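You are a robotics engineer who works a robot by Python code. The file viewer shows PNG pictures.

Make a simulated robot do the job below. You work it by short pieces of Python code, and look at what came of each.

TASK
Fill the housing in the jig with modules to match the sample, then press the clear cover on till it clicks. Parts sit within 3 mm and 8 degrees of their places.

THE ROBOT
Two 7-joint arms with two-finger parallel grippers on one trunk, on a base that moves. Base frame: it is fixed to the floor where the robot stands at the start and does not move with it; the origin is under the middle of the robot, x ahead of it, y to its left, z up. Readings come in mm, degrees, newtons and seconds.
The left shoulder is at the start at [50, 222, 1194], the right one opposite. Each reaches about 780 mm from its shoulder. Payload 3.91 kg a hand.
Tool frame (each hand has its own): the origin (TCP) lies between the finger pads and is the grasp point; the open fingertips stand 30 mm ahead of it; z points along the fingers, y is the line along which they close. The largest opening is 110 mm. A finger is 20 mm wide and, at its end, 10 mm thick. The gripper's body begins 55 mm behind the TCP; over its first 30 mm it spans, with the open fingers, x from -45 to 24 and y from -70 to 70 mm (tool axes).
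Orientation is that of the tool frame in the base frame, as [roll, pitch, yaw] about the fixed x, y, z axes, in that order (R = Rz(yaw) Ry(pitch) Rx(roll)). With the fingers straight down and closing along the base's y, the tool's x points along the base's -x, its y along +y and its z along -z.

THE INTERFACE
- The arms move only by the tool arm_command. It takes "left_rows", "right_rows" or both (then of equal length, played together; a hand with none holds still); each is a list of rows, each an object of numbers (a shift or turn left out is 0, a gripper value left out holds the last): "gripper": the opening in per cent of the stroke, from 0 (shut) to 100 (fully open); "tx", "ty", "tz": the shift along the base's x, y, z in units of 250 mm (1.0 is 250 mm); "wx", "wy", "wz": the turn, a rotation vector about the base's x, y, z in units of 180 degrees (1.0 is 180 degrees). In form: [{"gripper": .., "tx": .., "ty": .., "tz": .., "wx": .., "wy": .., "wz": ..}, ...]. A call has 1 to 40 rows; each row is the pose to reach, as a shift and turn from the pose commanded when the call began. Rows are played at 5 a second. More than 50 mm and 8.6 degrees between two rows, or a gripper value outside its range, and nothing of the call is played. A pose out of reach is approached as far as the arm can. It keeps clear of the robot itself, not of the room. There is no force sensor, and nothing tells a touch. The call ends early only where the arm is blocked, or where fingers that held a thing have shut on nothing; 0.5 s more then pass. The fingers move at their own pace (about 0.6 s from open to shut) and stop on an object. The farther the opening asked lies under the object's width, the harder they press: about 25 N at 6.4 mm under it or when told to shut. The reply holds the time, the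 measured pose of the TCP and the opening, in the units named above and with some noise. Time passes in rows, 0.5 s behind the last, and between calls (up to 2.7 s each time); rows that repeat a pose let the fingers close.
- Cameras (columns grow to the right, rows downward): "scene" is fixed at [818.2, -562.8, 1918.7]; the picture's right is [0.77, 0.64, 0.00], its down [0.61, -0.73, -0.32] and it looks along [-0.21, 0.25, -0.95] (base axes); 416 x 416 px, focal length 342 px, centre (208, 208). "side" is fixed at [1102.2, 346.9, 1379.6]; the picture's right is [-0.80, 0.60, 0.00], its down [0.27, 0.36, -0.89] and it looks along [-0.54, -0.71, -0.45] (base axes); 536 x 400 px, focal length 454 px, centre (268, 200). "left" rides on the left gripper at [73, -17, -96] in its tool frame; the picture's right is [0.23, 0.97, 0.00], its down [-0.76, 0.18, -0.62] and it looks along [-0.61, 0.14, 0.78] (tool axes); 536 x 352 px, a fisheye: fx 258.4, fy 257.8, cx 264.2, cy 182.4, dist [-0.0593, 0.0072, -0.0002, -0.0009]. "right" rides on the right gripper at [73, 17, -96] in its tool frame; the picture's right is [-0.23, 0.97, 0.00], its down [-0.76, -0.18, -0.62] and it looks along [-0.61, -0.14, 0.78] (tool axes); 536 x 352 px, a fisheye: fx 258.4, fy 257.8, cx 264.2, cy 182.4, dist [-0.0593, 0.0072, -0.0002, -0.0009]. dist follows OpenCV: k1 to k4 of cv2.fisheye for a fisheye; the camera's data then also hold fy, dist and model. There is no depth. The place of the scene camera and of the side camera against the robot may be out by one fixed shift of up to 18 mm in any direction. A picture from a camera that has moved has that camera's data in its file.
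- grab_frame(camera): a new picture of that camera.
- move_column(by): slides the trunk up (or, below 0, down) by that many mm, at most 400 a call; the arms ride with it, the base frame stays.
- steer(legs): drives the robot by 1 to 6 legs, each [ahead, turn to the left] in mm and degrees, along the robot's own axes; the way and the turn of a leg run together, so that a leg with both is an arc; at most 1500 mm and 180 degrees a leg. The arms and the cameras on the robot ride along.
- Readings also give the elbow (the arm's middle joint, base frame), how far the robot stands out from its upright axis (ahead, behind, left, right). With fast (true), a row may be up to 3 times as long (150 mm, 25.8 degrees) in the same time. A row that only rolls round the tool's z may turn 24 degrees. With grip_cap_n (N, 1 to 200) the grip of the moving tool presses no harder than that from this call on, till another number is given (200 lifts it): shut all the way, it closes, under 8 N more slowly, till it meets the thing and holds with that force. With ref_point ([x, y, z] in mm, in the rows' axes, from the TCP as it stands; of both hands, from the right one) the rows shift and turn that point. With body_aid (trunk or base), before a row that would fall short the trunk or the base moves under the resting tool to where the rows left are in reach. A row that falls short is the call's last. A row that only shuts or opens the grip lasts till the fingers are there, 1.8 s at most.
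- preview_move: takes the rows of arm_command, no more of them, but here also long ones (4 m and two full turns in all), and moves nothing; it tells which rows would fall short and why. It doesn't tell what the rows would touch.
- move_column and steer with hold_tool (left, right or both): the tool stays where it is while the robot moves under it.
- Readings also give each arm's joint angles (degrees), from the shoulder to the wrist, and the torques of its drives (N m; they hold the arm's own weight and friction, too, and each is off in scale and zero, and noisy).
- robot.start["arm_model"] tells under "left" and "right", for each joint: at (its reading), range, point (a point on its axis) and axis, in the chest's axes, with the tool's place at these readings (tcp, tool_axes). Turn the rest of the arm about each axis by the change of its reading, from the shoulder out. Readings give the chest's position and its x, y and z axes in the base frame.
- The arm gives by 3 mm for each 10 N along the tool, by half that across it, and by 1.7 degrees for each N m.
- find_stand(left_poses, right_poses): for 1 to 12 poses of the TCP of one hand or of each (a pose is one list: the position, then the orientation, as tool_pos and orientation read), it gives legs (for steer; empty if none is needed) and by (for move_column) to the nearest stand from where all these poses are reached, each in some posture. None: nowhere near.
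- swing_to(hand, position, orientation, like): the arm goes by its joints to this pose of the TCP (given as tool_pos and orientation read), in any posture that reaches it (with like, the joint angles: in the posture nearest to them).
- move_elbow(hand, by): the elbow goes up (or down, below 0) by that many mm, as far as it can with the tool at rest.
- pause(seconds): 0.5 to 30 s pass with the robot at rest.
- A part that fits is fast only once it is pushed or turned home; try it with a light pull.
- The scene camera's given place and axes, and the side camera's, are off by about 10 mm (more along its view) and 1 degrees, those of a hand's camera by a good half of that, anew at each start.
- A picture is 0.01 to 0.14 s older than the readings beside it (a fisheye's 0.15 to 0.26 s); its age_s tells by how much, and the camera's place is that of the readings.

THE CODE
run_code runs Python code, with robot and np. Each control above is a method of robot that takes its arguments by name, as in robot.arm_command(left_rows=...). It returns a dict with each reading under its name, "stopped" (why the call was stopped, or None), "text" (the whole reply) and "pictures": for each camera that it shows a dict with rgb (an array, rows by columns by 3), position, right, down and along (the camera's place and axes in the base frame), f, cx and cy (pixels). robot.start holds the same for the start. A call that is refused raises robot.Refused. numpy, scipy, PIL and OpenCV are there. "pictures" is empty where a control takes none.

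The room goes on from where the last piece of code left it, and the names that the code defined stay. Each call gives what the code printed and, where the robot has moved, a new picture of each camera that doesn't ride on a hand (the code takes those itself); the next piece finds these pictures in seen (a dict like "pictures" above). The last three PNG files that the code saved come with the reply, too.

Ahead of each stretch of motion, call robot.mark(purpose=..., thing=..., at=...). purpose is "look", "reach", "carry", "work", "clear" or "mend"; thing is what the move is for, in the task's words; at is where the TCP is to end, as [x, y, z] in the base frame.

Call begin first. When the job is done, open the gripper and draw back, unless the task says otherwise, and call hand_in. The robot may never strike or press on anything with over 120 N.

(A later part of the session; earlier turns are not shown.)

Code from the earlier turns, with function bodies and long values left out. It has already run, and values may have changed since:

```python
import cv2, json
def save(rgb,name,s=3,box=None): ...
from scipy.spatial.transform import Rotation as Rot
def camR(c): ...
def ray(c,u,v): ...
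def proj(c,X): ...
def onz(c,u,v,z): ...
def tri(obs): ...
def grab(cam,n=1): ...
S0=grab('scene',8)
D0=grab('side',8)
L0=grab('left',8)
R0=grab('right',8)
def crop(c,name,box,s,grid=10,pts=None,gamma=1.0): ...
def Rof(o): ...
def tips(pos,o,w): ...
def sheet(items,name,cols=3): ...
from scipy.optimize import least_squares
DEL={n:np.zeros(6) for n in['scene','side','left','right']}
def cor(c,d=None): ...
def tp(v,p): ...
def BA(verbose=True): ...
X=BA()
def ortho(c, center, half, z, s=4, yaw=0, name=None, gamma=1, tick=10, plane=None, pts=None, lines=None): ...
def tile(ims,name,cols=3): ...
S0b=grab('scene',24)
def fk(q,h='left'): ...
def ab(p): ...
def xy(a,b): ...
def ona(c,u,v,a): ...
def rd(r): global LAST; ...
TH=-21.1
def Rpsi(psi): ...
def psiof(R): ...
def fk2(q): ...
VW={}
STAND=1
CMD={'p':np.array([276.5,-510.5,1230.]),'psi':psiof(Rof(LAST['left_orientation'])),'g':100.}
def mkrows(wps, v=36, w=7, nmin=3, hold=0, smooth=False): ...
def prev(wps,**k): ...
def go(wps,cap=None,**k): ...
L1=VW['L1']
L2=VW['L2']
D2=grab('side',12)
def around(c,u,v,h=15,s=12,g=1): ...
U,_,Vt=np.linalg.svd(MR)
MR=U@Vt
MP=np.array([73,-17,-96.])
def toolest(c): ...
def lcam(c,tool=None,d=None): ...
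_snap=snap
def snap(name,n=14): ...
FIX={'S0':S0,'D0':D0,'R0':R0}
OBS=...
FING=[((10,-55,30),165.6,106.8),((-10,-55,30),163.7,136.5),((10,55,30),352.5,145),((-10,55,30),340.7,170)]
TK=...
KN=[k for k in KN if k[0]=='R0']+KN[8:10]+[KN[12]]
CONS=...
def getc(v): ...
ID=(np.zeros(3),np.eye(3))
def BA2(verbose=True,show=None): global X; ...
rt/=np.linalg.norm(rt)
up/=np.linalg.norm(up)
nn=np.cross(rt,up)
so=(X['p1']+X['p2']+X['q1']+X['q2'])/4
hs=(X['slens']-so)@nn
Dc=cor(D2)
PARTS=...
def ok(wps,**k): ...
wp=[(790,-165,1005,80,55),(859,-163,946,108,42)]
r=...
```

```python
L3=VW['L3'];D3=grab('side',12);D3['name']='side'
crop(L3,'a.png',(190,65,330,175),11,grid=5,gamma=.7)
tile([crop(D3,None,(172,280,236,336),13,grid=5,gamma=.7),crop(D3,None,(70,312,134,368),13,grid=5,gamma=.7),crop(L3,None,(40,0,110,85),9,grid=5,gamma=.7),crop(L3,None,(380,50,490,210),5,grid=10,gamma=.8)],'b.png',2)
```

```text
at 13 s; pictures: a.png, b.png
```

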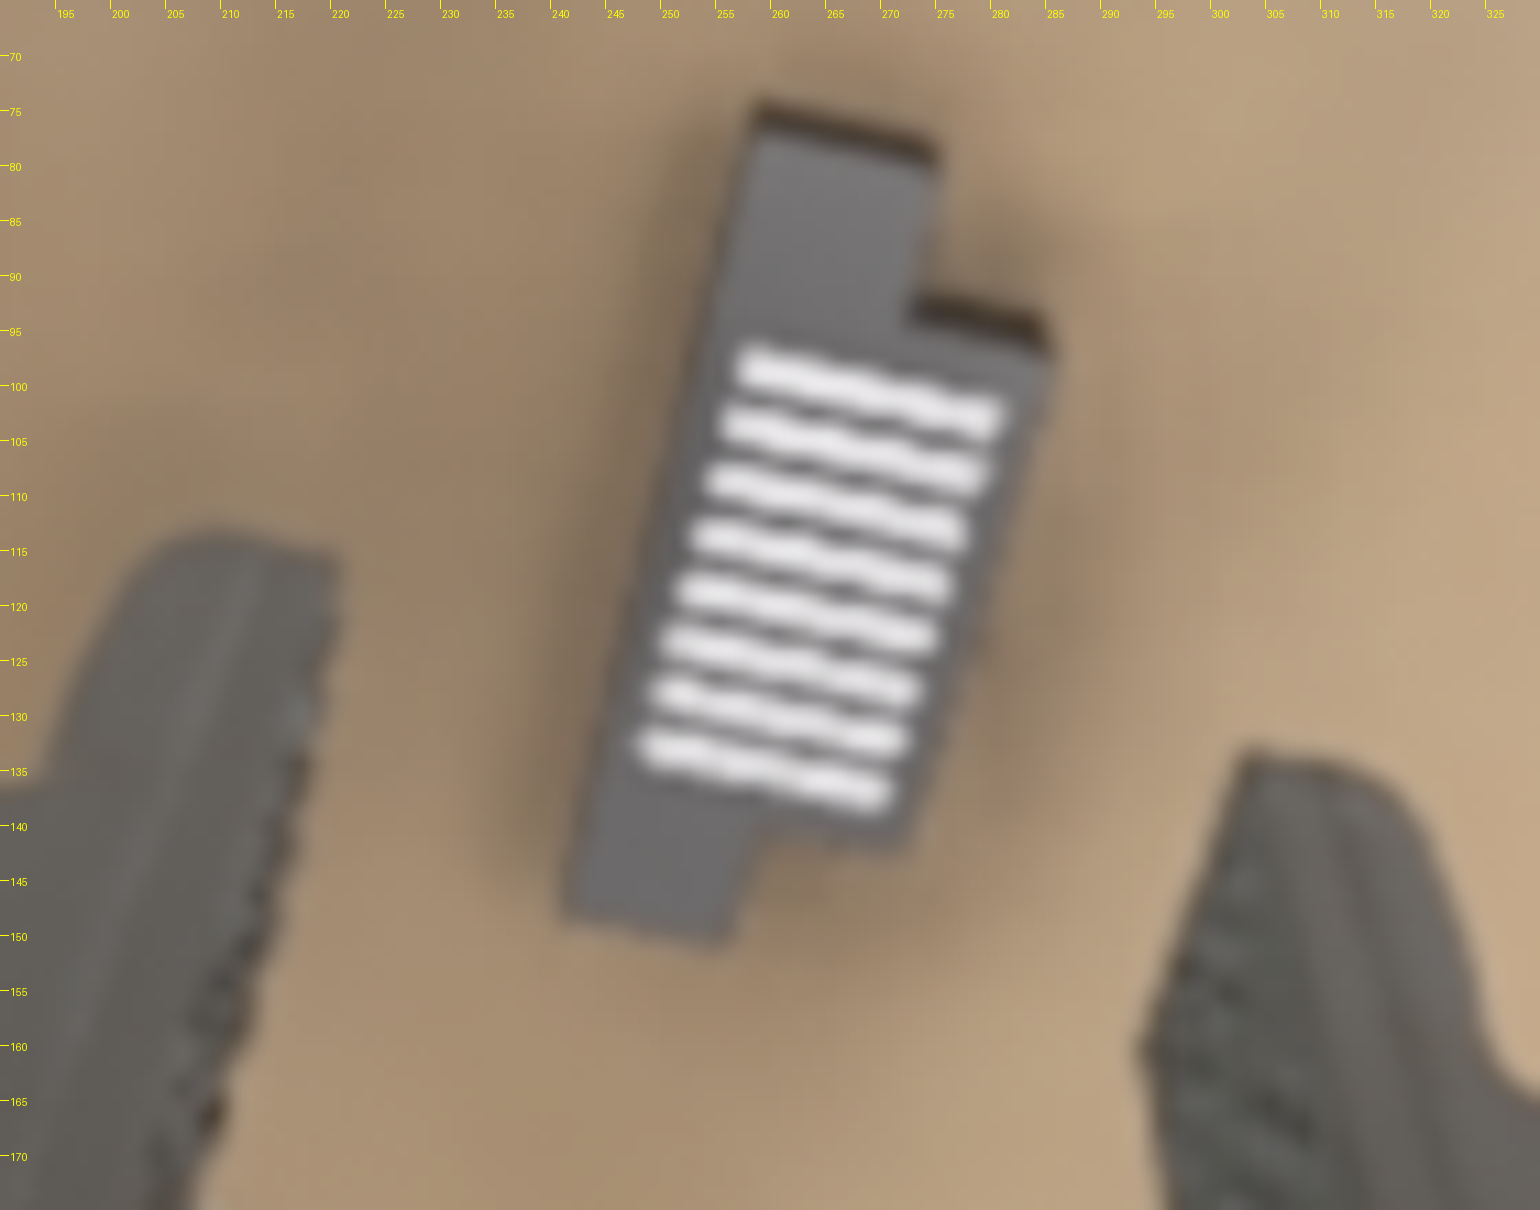

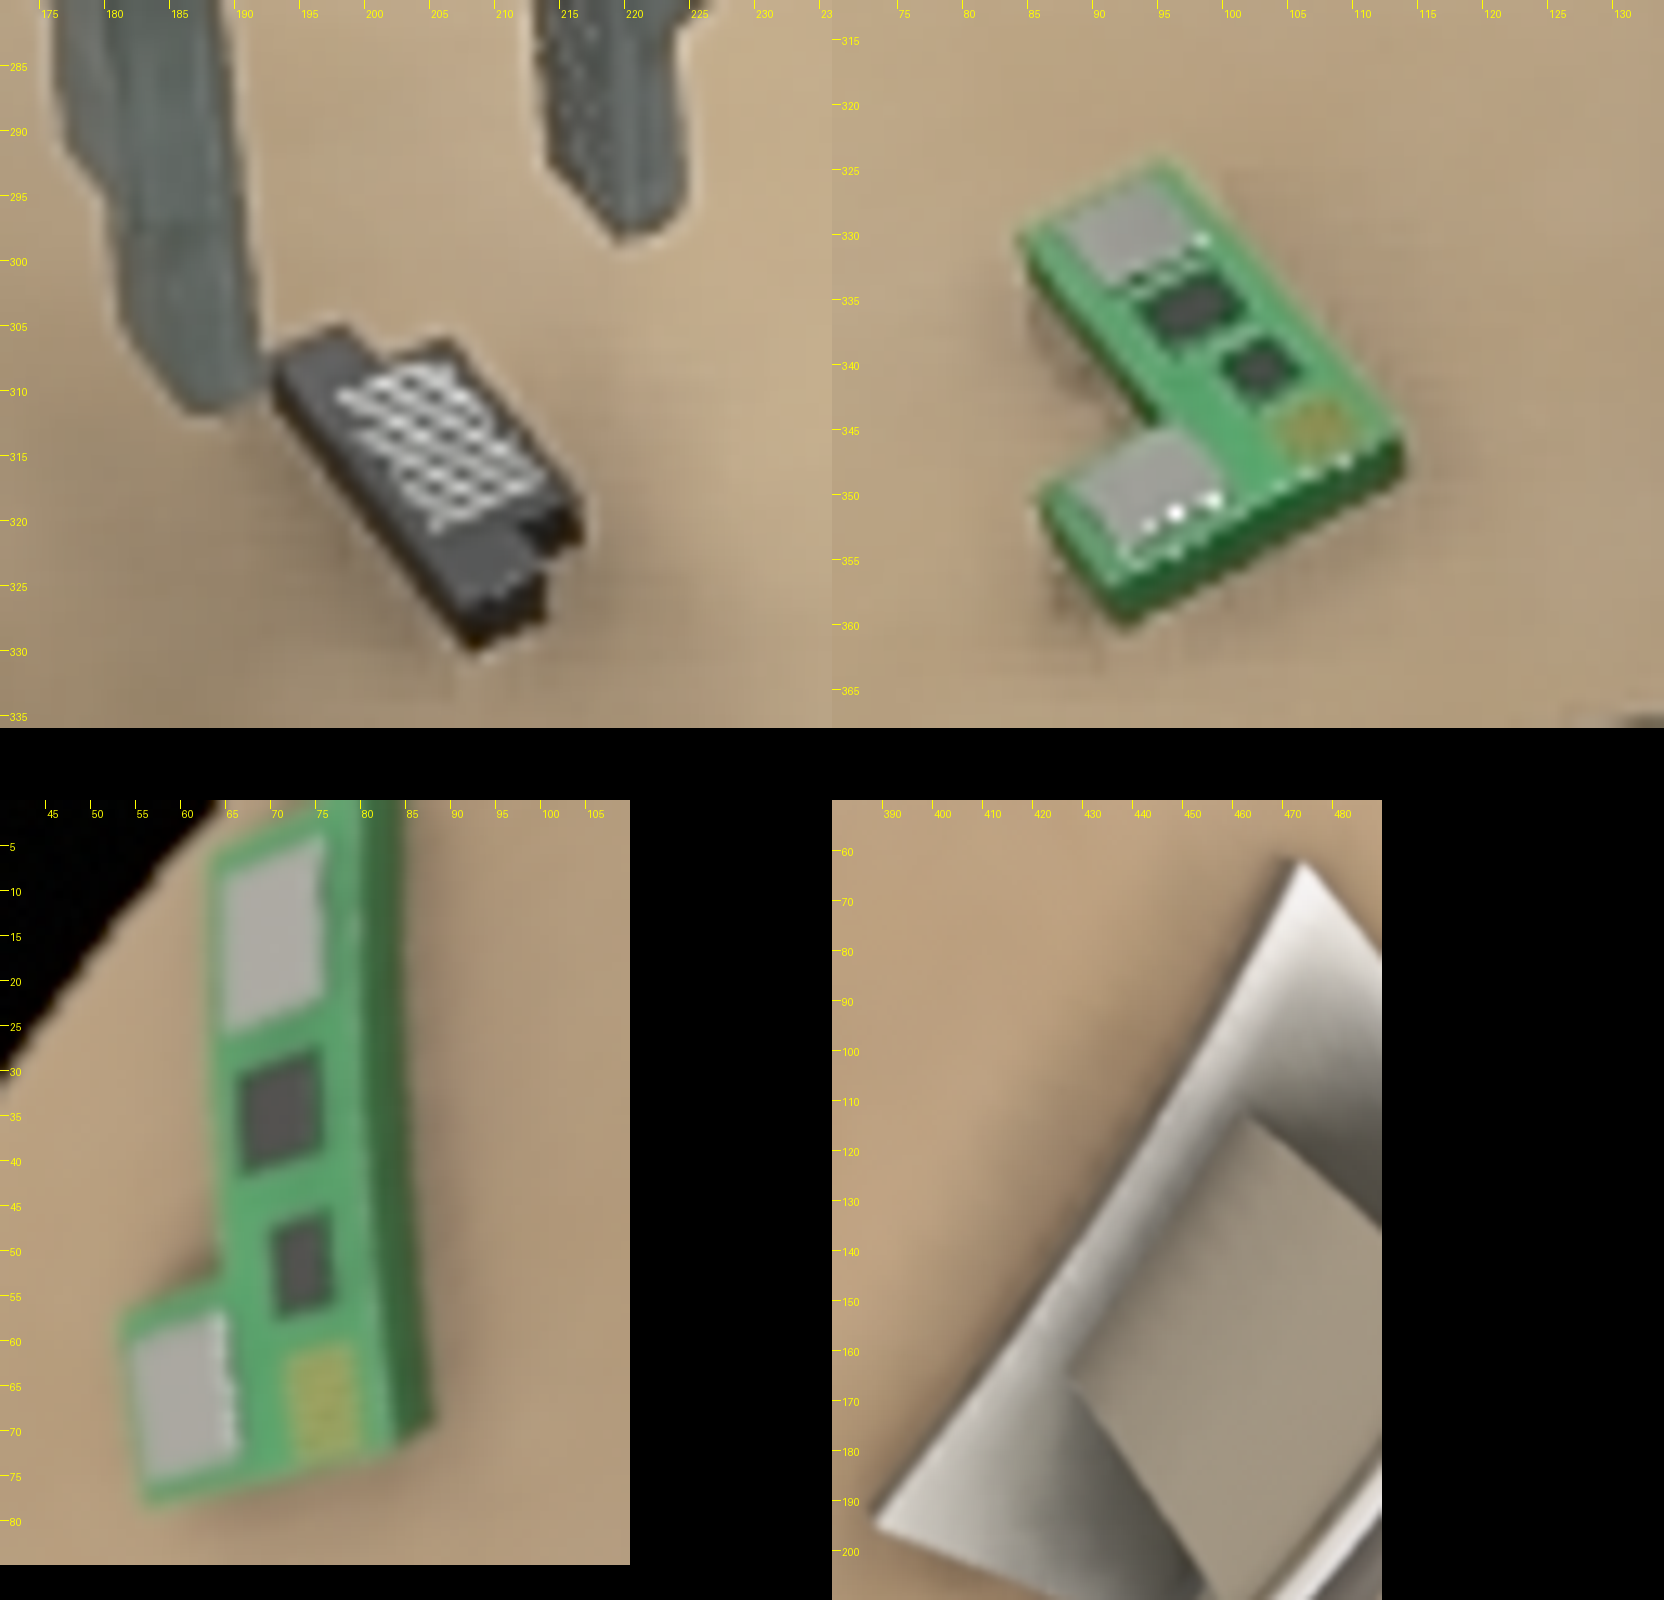

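```python
for n,a,b in [('k1',(258.3,76.8),(192.5,307.3)),('k2',(275.7,80.6),(198.2,304.6)),('k3',(286.2,98),(206.2,305.7)),('k4',(272.4,143),(216.8,318)),('k5',(256.3,151.6),(213.7,323.7)),('k6',(240.5,148.5),(207.8,326.7)),('ch1',(71.2,34.6),(97.6,335.6)),('ch2',(73.6,51.6),(102.9,340.4)),('bt',(83.8,72),(113.7,345.2)),('bb',(88.6,69.4),(114.4,348.6))]:
    OBS+=[('L3',n,*a,.4),('D0',n,*b,.35)]
OBS=[o for o in OBS if not(o[0]=='D0' and o[1]=='spk')]+[('D0','spk',205.7,313.9,.4),('L3','spk',264.6,118.3,.4),('L3','p3',388,195,.6),('L3','p4',474,61.5,.6)]
OBS=[o if o[:2]!=('D0','p3') else ('D0','p3',287.3,300.8,.7) for o in OBS]
FING+=[((10,-22.5,30),221.2,115.5),((10,22.5,30),302.8,132.6),((-10,22.5,30),293.2,160.3)]
TK+=[('D0','L3',(10,22.5,30),214.1,292.5,.4),('D0','L3',(-10,22.5,30),219.5,298.8,.4),('D0','L3',(-10,-22.5,30),192,310.5,.6)]
CONS.append(lambda X:np.array([X['k1'][2]-X[k][2] for k in('k2','k3','k4','k5','k6')])/.15)
BA2()
print('len',np.linalg.norm(X['k1']-X['k6']),np.linalg.norm(X['k2']-X['k5']),np.linalg.norm(X['k3']-X['k4']))
def depth(c,P,uv):
    hs=np.arange(0,20,.05);e=[np.linalg.norm(proj(c,P-[0,0,h])-uv) for h in hs];return hs[np.argmin(e)],min(e)
print('thick',depth(cor(D3),X['k6'],(208.4,330.4)),depth(lcam(L3),X['k1'],(258.6,73.7)),depth(lcam(L3),X['k3'],(285,93.7)),depth(lcam(L3),X['bt'],(88.6,69.4)),depth(cor(D3),X['bt'],(114.4,348.6)))
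p,R=L3['tool'];print(p,psiof(R))
ortho(lcam(L3),p,(35,40),X['k1'][2],14,TH+psiof(R),'a.png',tick=5,gamma=.7)
```

```text
left [ 2.39  4.47  0.92  0.17 -0.22  0.11] +- [0.33 0.33 0.5  0.11 0.08 0.08]
bb [ 996.6 -186.3  879. ] [0.7 0.6 0.8]
blue [ 917.4 -649.9  885.7] [1.3 1.6 1.3]
bt [ 996.7 -186.3  885.8] [0.7 0.6 0.8]
c1 [560.3  27.8 878.8] [0.9 0.9 0.9]
c2 [568.5  49.3 878.8] [0.9 0.9 0.9]
cam [ 556.8 -307.9  887.7] [0.7 0.6 0.8]
ch1 [1009.1 -218.3  887. ] [0.7 0.6 0.8]
ch2 [1006.2 -204.   886.9] [0.7 0.6 0.8]
k1 [ 865.3 -189.6  887.8] [0.5 0.5 0.6]
k2 [ 854.3 -189.1  887.8] [0.5 0.5 0.6]
k3 [ 845.4 -178.7  887.8] [0.5 0.5 0.6]
k4 [ 847.3 -143.8  887.7] [0.5 0.5 0.6]
k5 [ 857.3 -134.9  887.8] [0.5 0.5 0.6]
k6 [ 868.6 -135.4  887.8] [0.5 0.5 0.6]
orange [ 849.9 -316.3  887.8] [1.  1.3 1.3]
p1 [ 720.1 -108.2  956. ] [1.  0.8 1.2]
p2 [ 692.1 -255.7  957.7] [1.1 1.1 1.2]
p3 [ 731.5 -111.   885. ] [1.  0.8 1.2]
p4 [ 703.3 -258.   885.5] [1.  0.7 1.1]
q1 [626.2 -91.4 892.3] [0.8 0.8 1.2]
q2 [ 599.2 -238.4  888.1] [0.9 0.8 1.8]
red [ 670.6 -571.4  885.8] [1.2 1.3 1.3]
sA [ 460.7 -527.4  887.5] [0.8 0.7 1. ]
sB [ 542.8 -558.7  887.5] [0.9 0.8 1. ]
sC [ 490.9 -696.6  887.4] [1. 1. 1.]
sD [ 408.5 -665.2  887.5] [0.9 1.  1. ]
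slens [ 643.2 -197.1  930.1] [0.6 0.5 1.1]
spk [ 856.3 -162.   888.3] [0.5 0.5 0.8]
fing [ 1.  -0.3  1.4  0.5 -0.   0.  -0.6  1.   1.4 -0.  -0.7 -0.5 -1.3  0.3]
big [((-10, -55, 30), 163.7, array([2.3, 0.8])), ((10, -22.5, 30), 221.2, array([ 2.4, -0. ])), ((-10, 22.5, 30), 293.2, array([-2.1,  0.5])), ('D0', 'L3', array([-3.2, -0.5]))]
{'L0': [-0.01, 0.02, 0.09, 0.02, -0.01, -0.02], 'L1': [0.19, 0.24, -0.08, 0.0, -0.01, 0.13], 'L2': [-0.16, -0.28, -0.23, -0.02, 0.01, -0.02], 'L3': [0.01, -0.01, 0.15, -0.01, -0.02, -0.01]}
len 54.29393647866538 54.27689884034361 35.021517522273804
thick (np.float64(7.5), np.float64(0.6686261790350526)) (np.float64(8.4), np.float64(0.09922666782036732)) (np.float64(8.6), np.float64(0.05810359449309607)) (np.float64(6.8500000000000005), np.float64(0.06394524326414472)) (np.float64(6.6000000000000005), np.float64(0.08345735247368269))
[ 859.74440464 -161.2376182   946.42454705] 108.12012456221555
at 13 s; pictures: a.png
```

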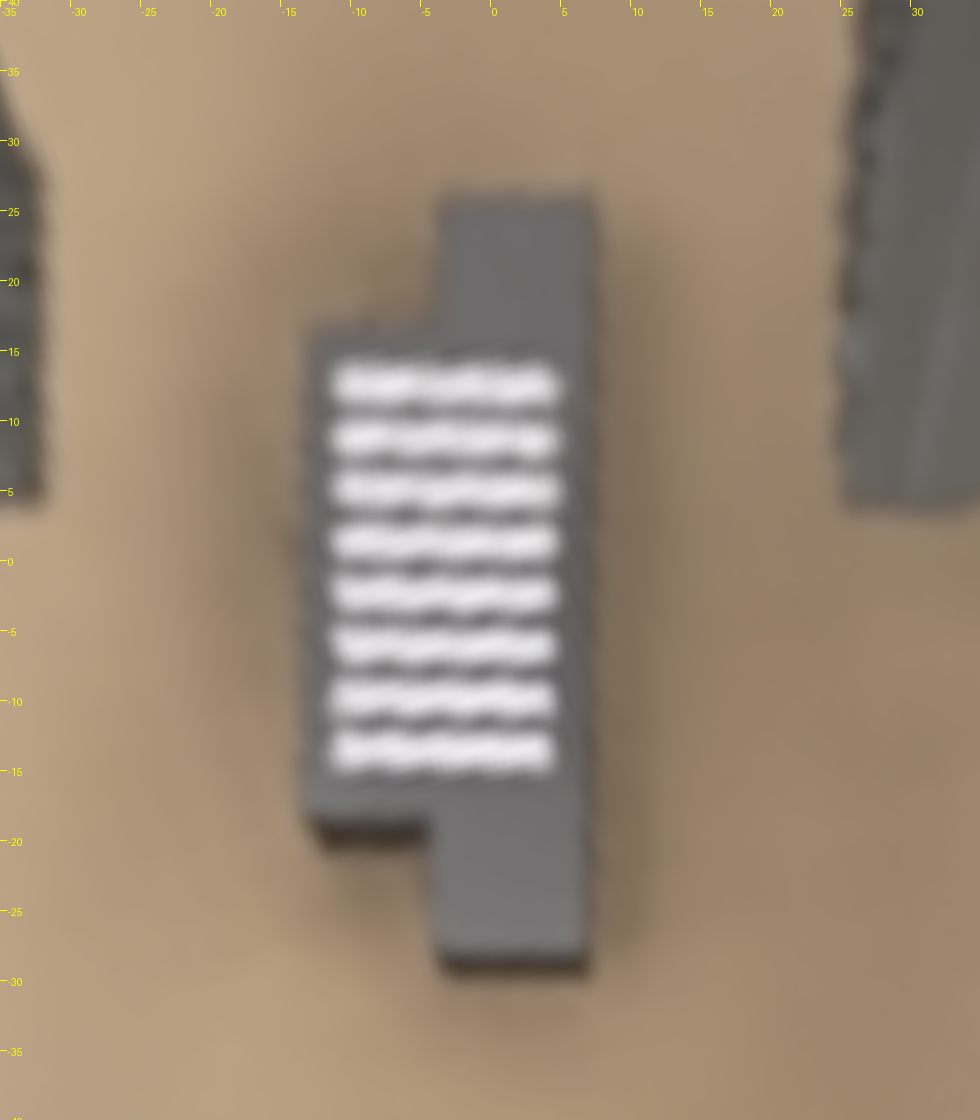

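```python
FING=[((p[0],p[1]+.5*np.sign(p[1]),p[2]),u,v) for p,u,v in FING]
TK=[(a,b,(p[0],p[1]+.5*np.sign(p[1]),p[2]),u,v,s) for a,b,p,u,v,s in TK]
BA2(show=['k1','k6','k3','k4','bb','c1','sA','cam'])
def dirs(psi):
    a=np.radians(psi+TH);return np.array([np.cos(a),np.sin(a),0]),np.array([np.sin(a),-np.cos(a),0])
ctr=(X['k1']+X['k6']+X['k3']+X['k4'])/4;print(ctr)
def rel(view,p,psi,g):
    # waypoint in commanded terms that brings the measured tool of `view` to p, psi
    c=VW[view];cm=c['rd']['cmd'];dpsi=(psi-psiof(c['tool'][1])+180)%360-180
    return (*(cm[:3]+np.asarray(p)-c['tool'][0]),cm[3]+dpsi,g)
tg=ctr+[0,0,30-3.3]
robot.mark(purpose='reach',thing='speaker module',at=tg.round().tolist())
r=go([rel('L3',tg,107.5,27)],v=12);c=snap('L4')
crop(c,'a.png',(190,75,330,185),10,grid=5,gamma=.7)
D4=grab('side',12);D4['name']='side';crop(D4,'b.png',(172,280,236,340),13,grid=5,gamma=.7)
```

```text
left [ 2.49  4.53  0.23  0.2  -0.22  0.12] +- [0.29 0.33 0.43 0.11 0.08 0.08]
bb [ 996.8 -186.4  879.3] [0.7 0.6 0.8]
c1 [560.3  27.9 879. ] [0.9 0.9 0.9]
cam [ 556.8 -307.9  887.9] [0.7 0.6 0.8]
k1 [ 865.3 -189.8  888. ] [0.5 0.5 0.6]
k3 [ 845.3 -178.9  888. ] [0.5 0.5 0.6]
k4 [ 847.2 -143.8  888. ] [0.5 0.5 0.6]
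k6 [ 868.6 -135.4  888. ] [0.5 0.5 0.6]
sA [ 460.7 -527.5  887.8] [0.8 0.7 1. ]
fing [ 0.5 -0.3  0.9  0.3  0.2  0.1 -0.3  1.   0.6 -0.1 -0.2 -0.3 -0.8  0.3]
big [('D0', 'L3', array([-2.5, -0.4]))]
{'L0': [-0.05, 0.05, 0.07, 0.02, 0.0, -0.02], 'L1': [0.18, 0.21, -0.11, -0.0, -0.0, 0.11], 'L2': [-0.11, -0.31, -0.19, -0.02, 0.0, -0.03], 'L3': [0.06, 0.0, 0.12, -0.01, -0.02, -0.01]}
[ 856.61483055 -161.97236396  887.96412578]
cmd [ 855.8 -163.7  914.3  107.4   27. ]
t 13.9 stopped None pos [855.7, -163.3, 913.7] ori [179.7, 0.0, -93.5] w 31.2 
 q [97.4, 100.5, -112.7, 81.6, -88.9, 74.7, -47.5] elbow [649.4, 22.3, 1179.2] chest [174.6, -184.8, 1193.0] base [174.5, -182.9, -64.5] 
 tq [3.81, -1.52, 6.36, -0.04, 0.17, -0.04, -0.11]
L4 tool [ 855.85 -163.67  913.95] psi 107.6 z-axis [-0.0051  0.0002 -1.    ]
at 14 s; pictures: scene, side, a.png, b.png
```

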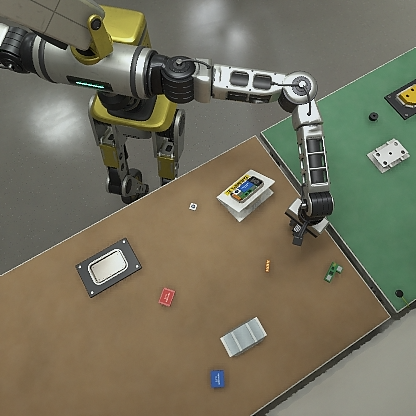

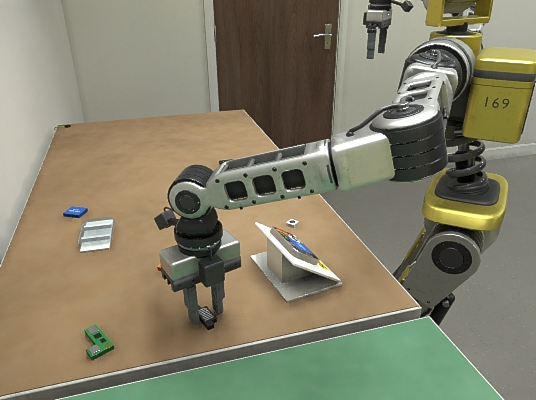

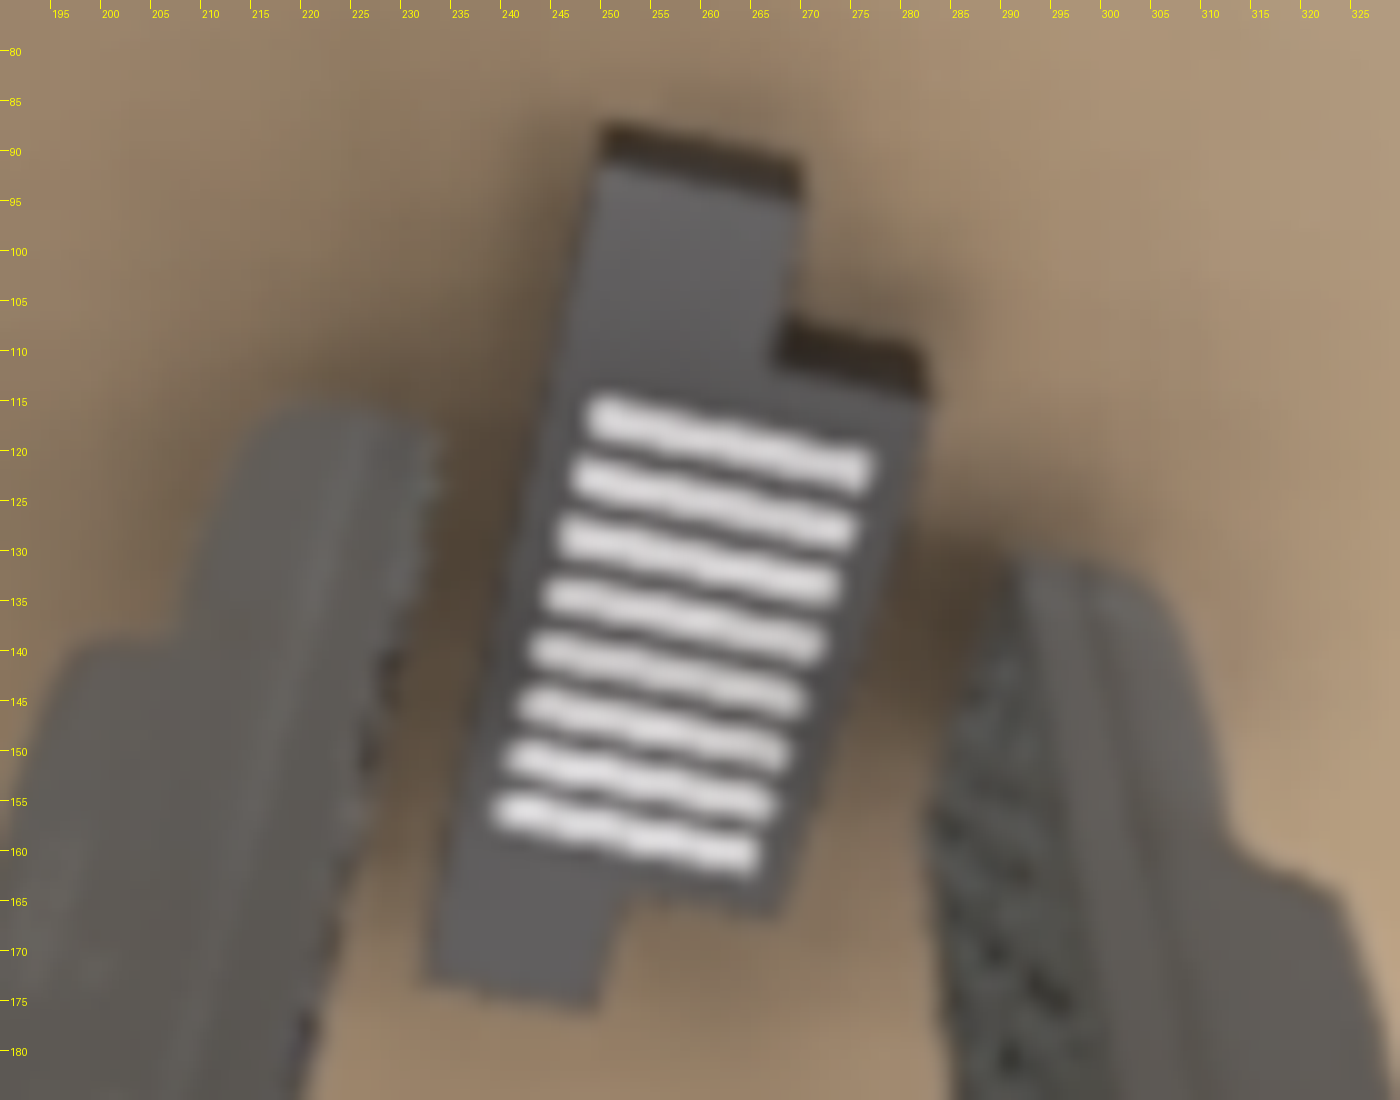

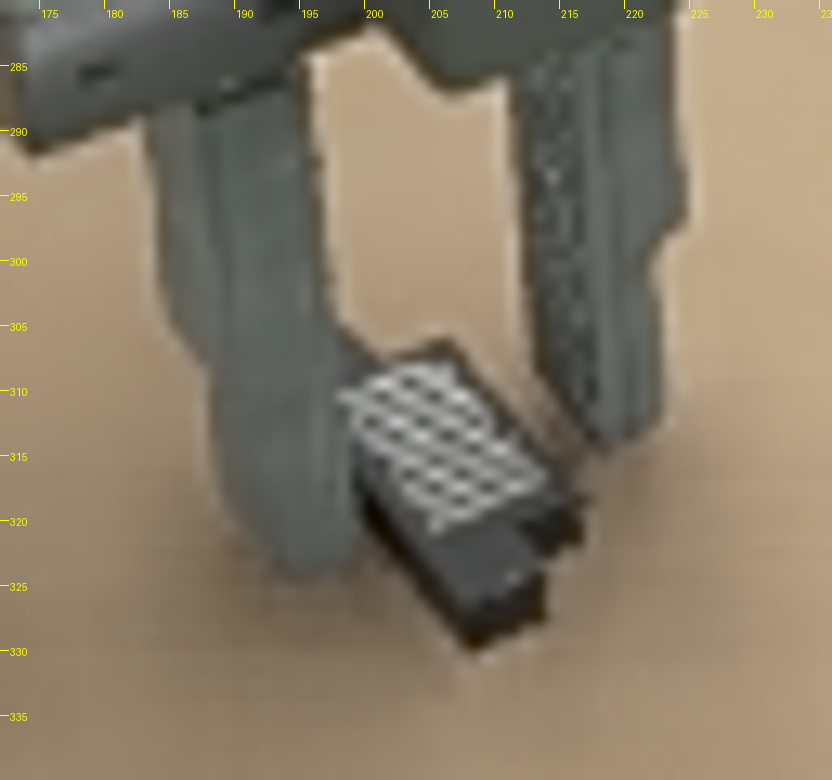

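```python
for n,a in [('k1',(249.6,91.2)),('k2',(270.4,95.3)),('k3',(283.3,115)),('k4',(267.8,167.2)),('k5',(249.6,176.6)),('k6',(231.6,173.6)),('spk',(257.8,139.6))]: OBS.append(('L4',n,*a,.4))
FING+=[((10,-16.1,30),234,118.2),((10,16.1,30),290.8,129.8),((-10,16.1,30),282.2,157.5)]
TK+=[('D0','L4',(10,16.1,30),213,309,.4),('D0','L4',(-10,16.1,30),218.3,315.3,.4)]
BA2(show=['k1','k6','k3','k4','bb','c1','sA','cam'])
def intool(v,P): p,R=VW[v]['tool'];return (np.asarray(P)-p)@R
print(intool('L4',[X[k] for k in('k1','k2','k3','k4','k5','k6')]).round(2))
L4=VW['L4'];print(depth(lcam(L4),X['k1'],(250.2,86.7)),depth(lcam(L4),X['k2'],(270.2,90.6)),depth(lcam(L4),X['k3'],(282.2,109.2)))
```

```text
left [ 2.55  4.57  0.01  0.2  -0.18  0.1 ] +- [0.27 0.31 0.42 0.11 0.09 0.08]
bb [ 997.  -187.4  878.9] [0.6 0.8 0.8]
c1 [560.5  27.8 878.9] [0.9 0.9 0.9]
cam [ 556.8 -308.2  887.9] [0.7 0.7 0.8]
k1 [ 865.2 -190.5  887.5] [0.3 0.7 0.5]
k3 [ 845.4 -179.9  887.5] [0.4 0.7 0.6]
k4 [ 847.4 -144.7  887.4] [0.4 0.7 0.5]
k6 [ 868.6 -136.4  887.4] [0.4 0.7 0.5]
sA [ 460.5 -527.7  888. ] [0.8 0.7 1. ]
fing [ 0.7 -0.2  1.1  0.3  0.1  0.1 -0.3  0.9  0.7 -0.1 -0.2 -0.4 -0.7  0.3  0.2 -0.5  0.1 -0.3 -0.7  0.8]
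big [('D0', 'L3', array([-2.4, -0.3]))]
{'L0': [-0.04, 0.08, 0.05, 0.03, 0.0, -0.01], 'L1': [0.15, 0.2, -0.12, -0.01, 0.0, 0.11], 'L2': [-0.05, -0.48, -0.21, -0.03, 0.0, -0.03], 'L3': [0.04, -0.78, -0.34, -0.03, -0.01, -0.01], 'L4': [-0.02, 1.87, 0.68, 0.02, -0.0, -0.0]}
[[ 28.05 -11.23  27.11]
 [ 28.23  -0.32  27.15]
 [ 18.66   9.15  27.21]
 [-16.51   9.33  27.25]
 [-25.92  -0.04  27.17]
 [-26.17 -11.31  27.15]]
(np.float64(7.65), np.float64(0.09437259833785146)) (np.float64(7.550000000000001), np.float64(0.16274525739833273)) (np.float64(8.55), np.float64(0.12174960334288042))
at 14 s; pictures: none, as the robot has not moved
```

```python
g=robot.grab_frame(camera='left')['pictures']['left'];print(g['position'],L4['position'],g['age_s'],L4['age_s'])
c=grab('left',14)
def shift(a,b,box):
    A=np.float32(a['rgb'][box[1]:box[3],box[0]:box[2]].mean(2));B=np.float32(b['rgb'][box[1]:box[3],box[0]:box[2]].mean(2))
    return cv2.findTransformECC(A,B,np.eye(2,3,dtype=np.float32),cv2.MOTION_TRANSLATION)[1][:,2]
print(shift(L4,c,(240,80,288,125)))
crop(c,'a.png',(190,75,330,185),10,grid=5,gamma=.7)
```

```text
[ 868.5 -237.4 1009.8] [ 868.5 -237.4 1009.8] 0.243 0.243
[0.00080186 0.00309671]
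at 14 s; pictures: a.png
```

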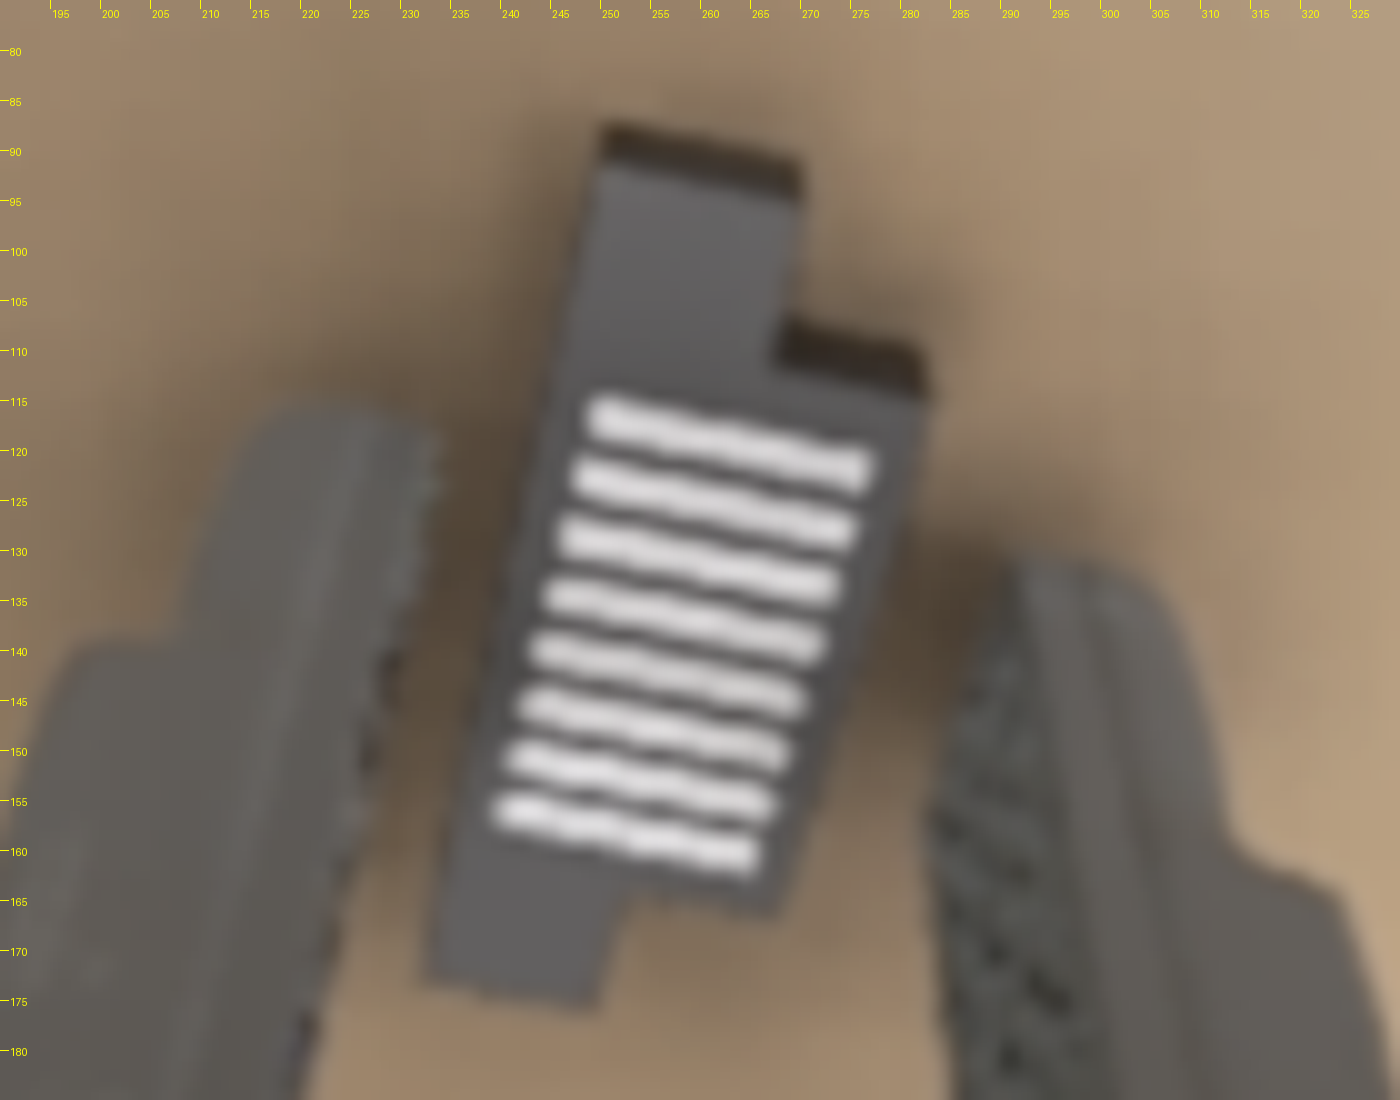

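```python
def grip(g,cap=None,n=1):
    r=robot.arm_command(left_rows=[{'gripper':g}]*n,**({'grip_cap_n':cap} if cap else {}));CMD['g']=g
    r['cmd']=np.array([*CMD['p'],CMD['psi'],g]);r['stand']=STAND;return rd(r)
r=grip(0,12);c=snap('L5');L5=c
crop(c,'a.png',(190,75,330,185),10,grid=5,gamma=.7)
D5=grab('side',12);D5['name']='side';crop(D5,'b.png',(172,280,236,340),13,grid=5,gamma=.7)
```

```text
t 15.1 stopped None pos [855.7, -163.4, 913.9] ori [179.6, 0.0, -93.9] w 20.2 
 q [97.3, 100.5, -112.6, 81.6, -88.9, 74.7, -47.8] elbow [649.4, 22.3, 1179.2] chest [174.6, -184.8, 1193.0] base [174.6, -182.9, -64.5] 
 tq [3.7, -1.24, 6.36, 0.04, 0.19, 0.03, -0.07]
L5 tool [ 856.12 -163.7   914.54] psi 107.22 z-axis [-0.0054  0.0009 -1.    ]
at 15 s; pictures: scene, side, a.png, b.png
```

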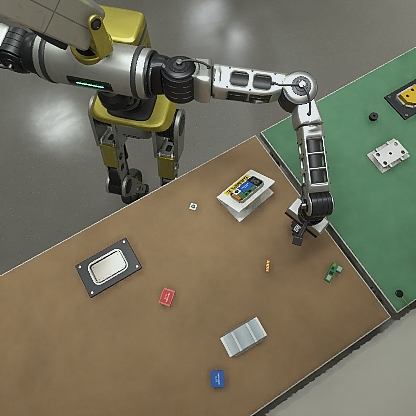

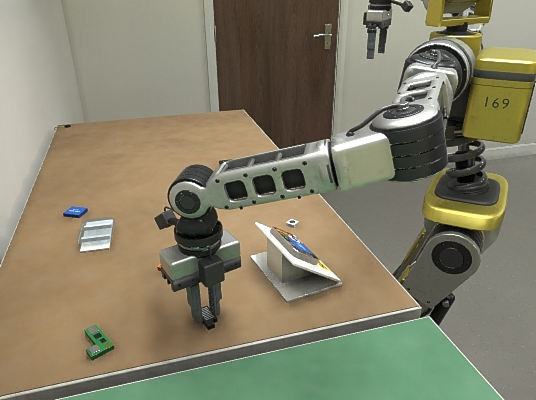

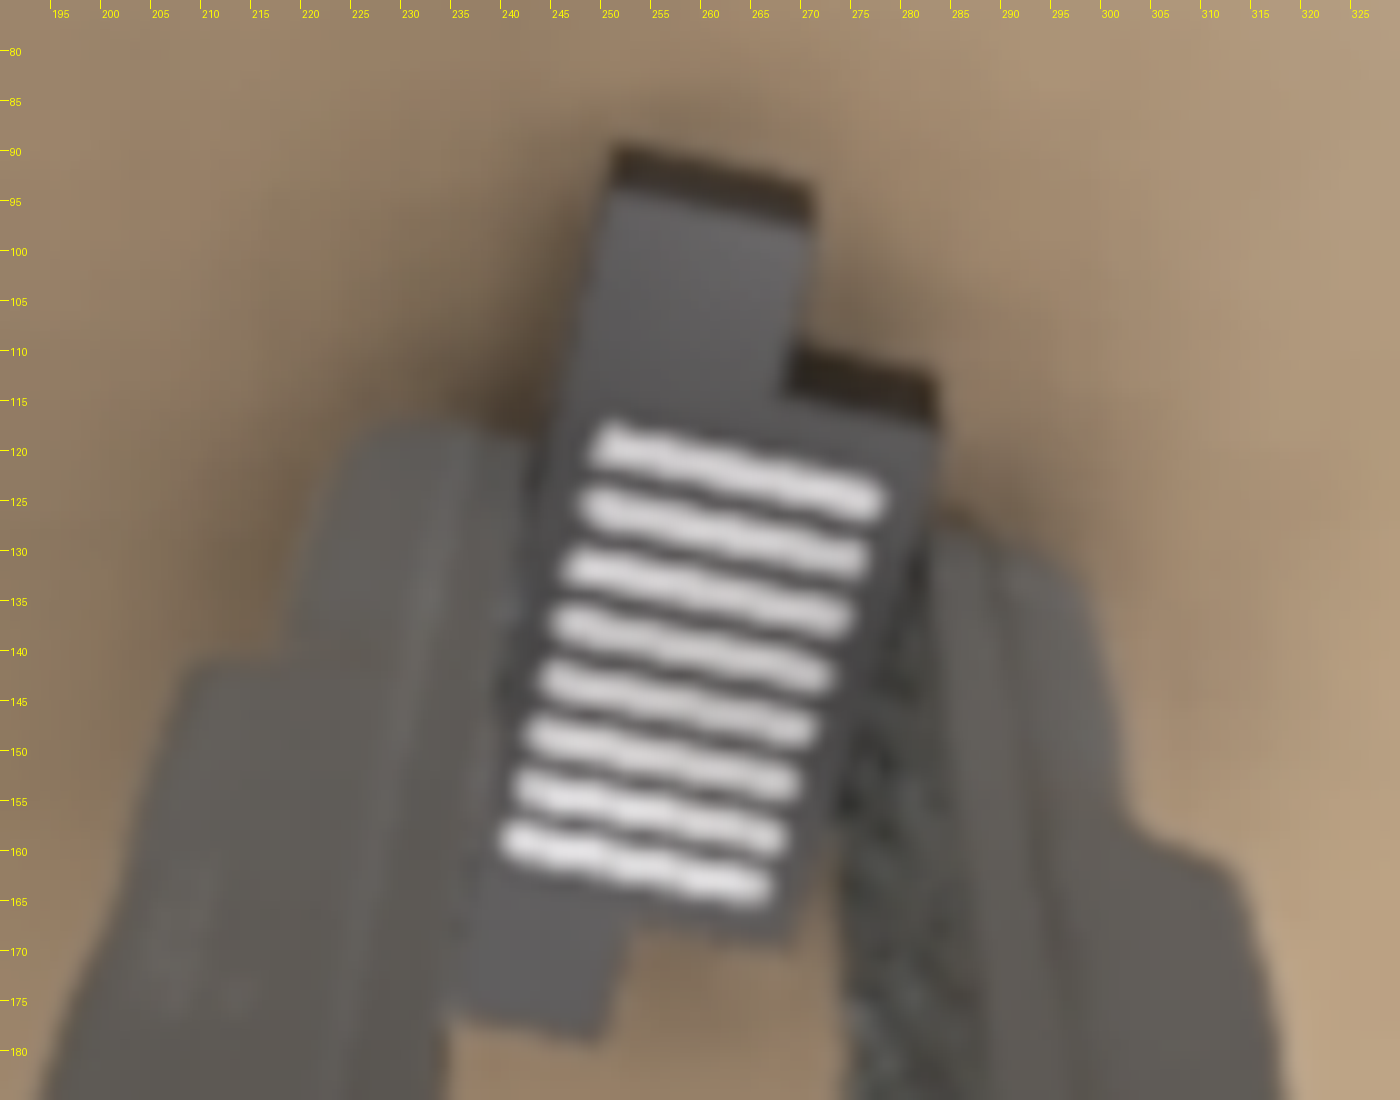

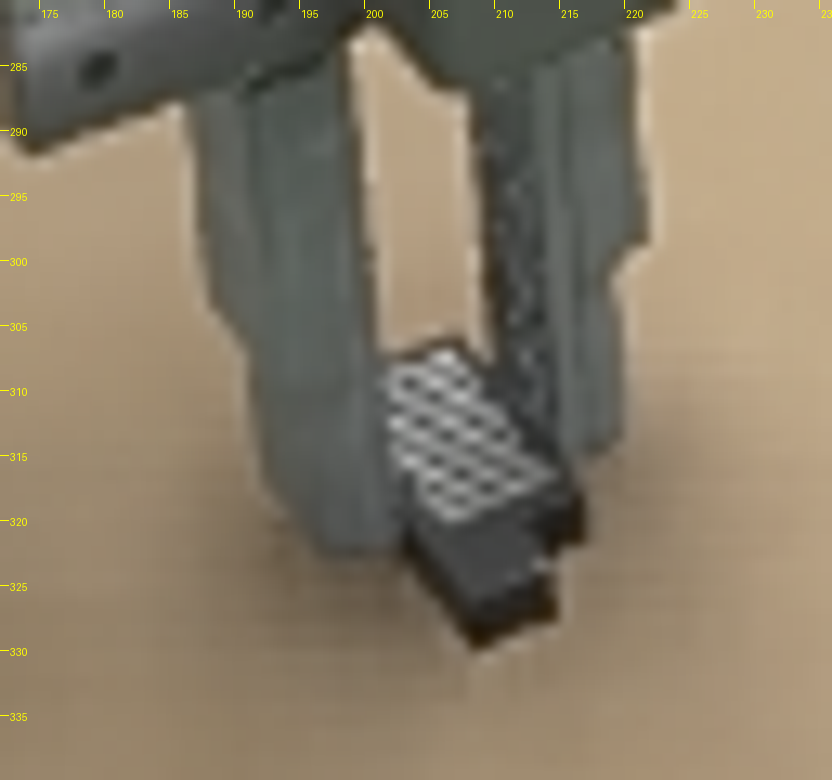

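```python
p0=CMD['p']
wp=[(p0[0]-2,p0[1]-6,950,105,0),(770,-360,990,62,0),(530,-560,975,6,0),(488.7,-578.4,946,0.3,0)]
if ok(wp):
    robot.mark(purpose='carry',thing='speaker module',at=[489,-578,930])
    r=go(wp,hold=2);c=snap('L6');L6=c;save(np.clip(c['rgb'],0,255),'a.png',3)
    D6=grab('side',16);D6['name']='side';crop(D6,'b.png',(210,130,280,195),14,grid=5,gamma=.7)
```

```text
20 rows: every row is in reach
cmd [ 488.7 -578.4  946.     0.3    0. ]
t 19.6 stopped None pos [486.9, -576.4, 944.0] ori [-179.6, -0.2, 159.0] w 20.2 
 q [92.3, 27.9, -104.6, 86.4, -86.8, 76.4, -78.3] elbow [624.4, -329.5, 1200.4] chest [173.9, -183.8, 1195.3] base [174.6, -182.9, -64.5] 
 tq [13.85, 0.59, 6.55, 0.03, 0.24, -0.02, -0.13]
L6 tool [ 487.37 -576.26  945.14] psi 0.14 z-axis [-0.0051 -0.0032 -1.    ]
at 20 s; pictures: scene, side, a.png, b.png
```

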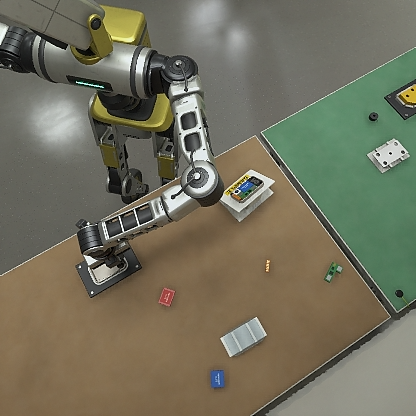

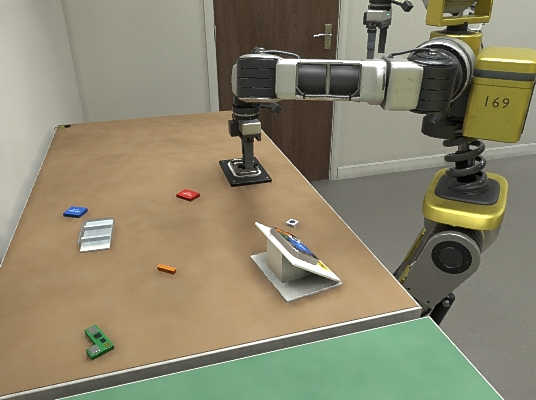

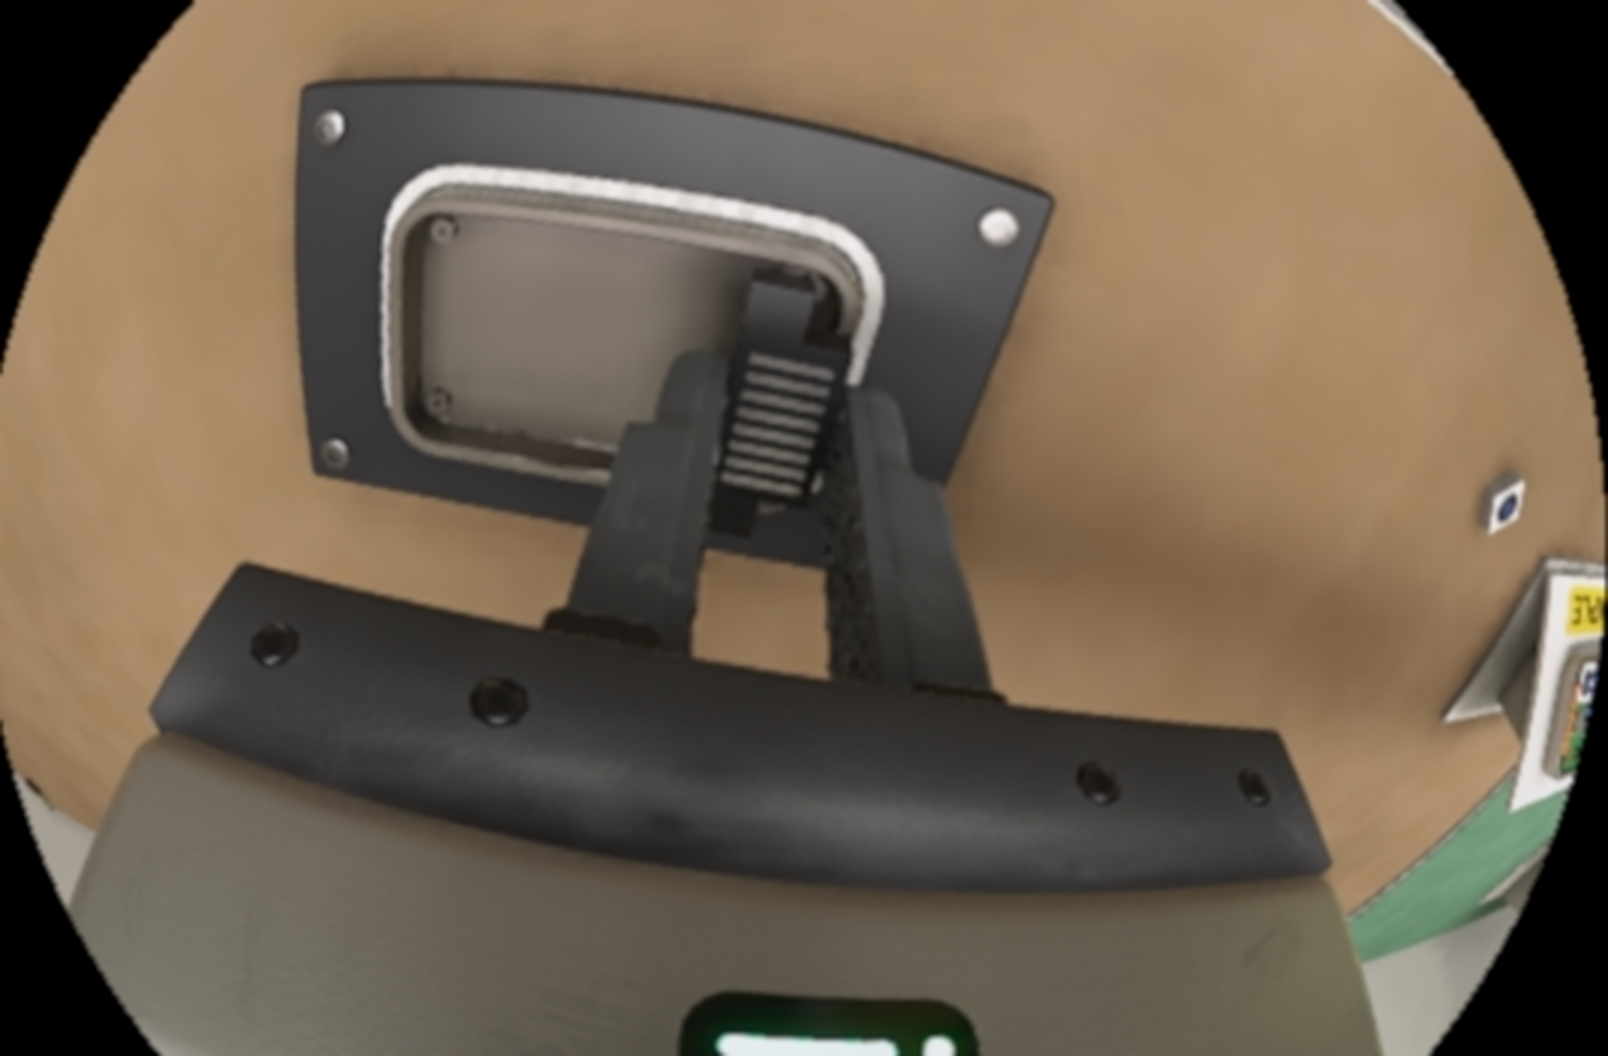

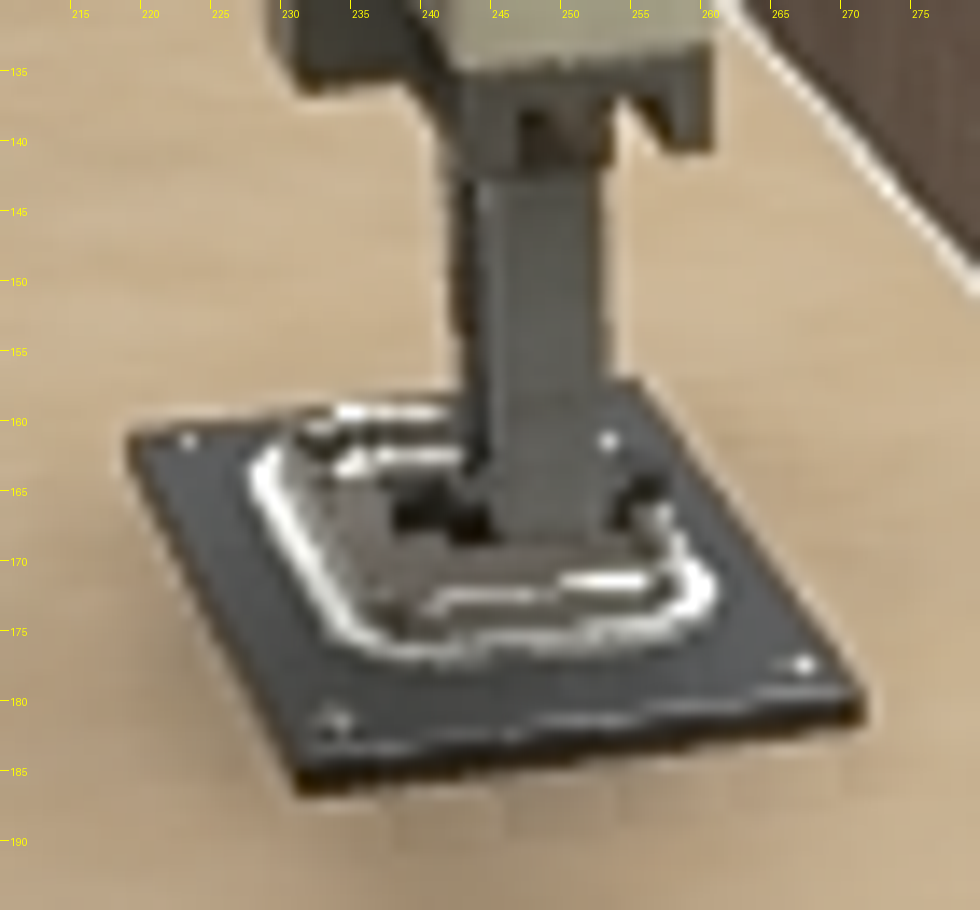

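```python
crop(L6,'a.png',(90,20,230,170),10,grid=5,gamma=.7)
crop(L6,'b.png',(220,45,360,195),10,grid=5,gamma=.6)
sheet([around(L6,502,169,15,14),(L1,(270,120,345,185),10,.7)],'c.png',2)
print(shift(L5,L6,(245,115,280,165)))
```

```text
[-0.25160092 -0.18057115]
at 20 s; pictures: a.png, b.png, c.png
```

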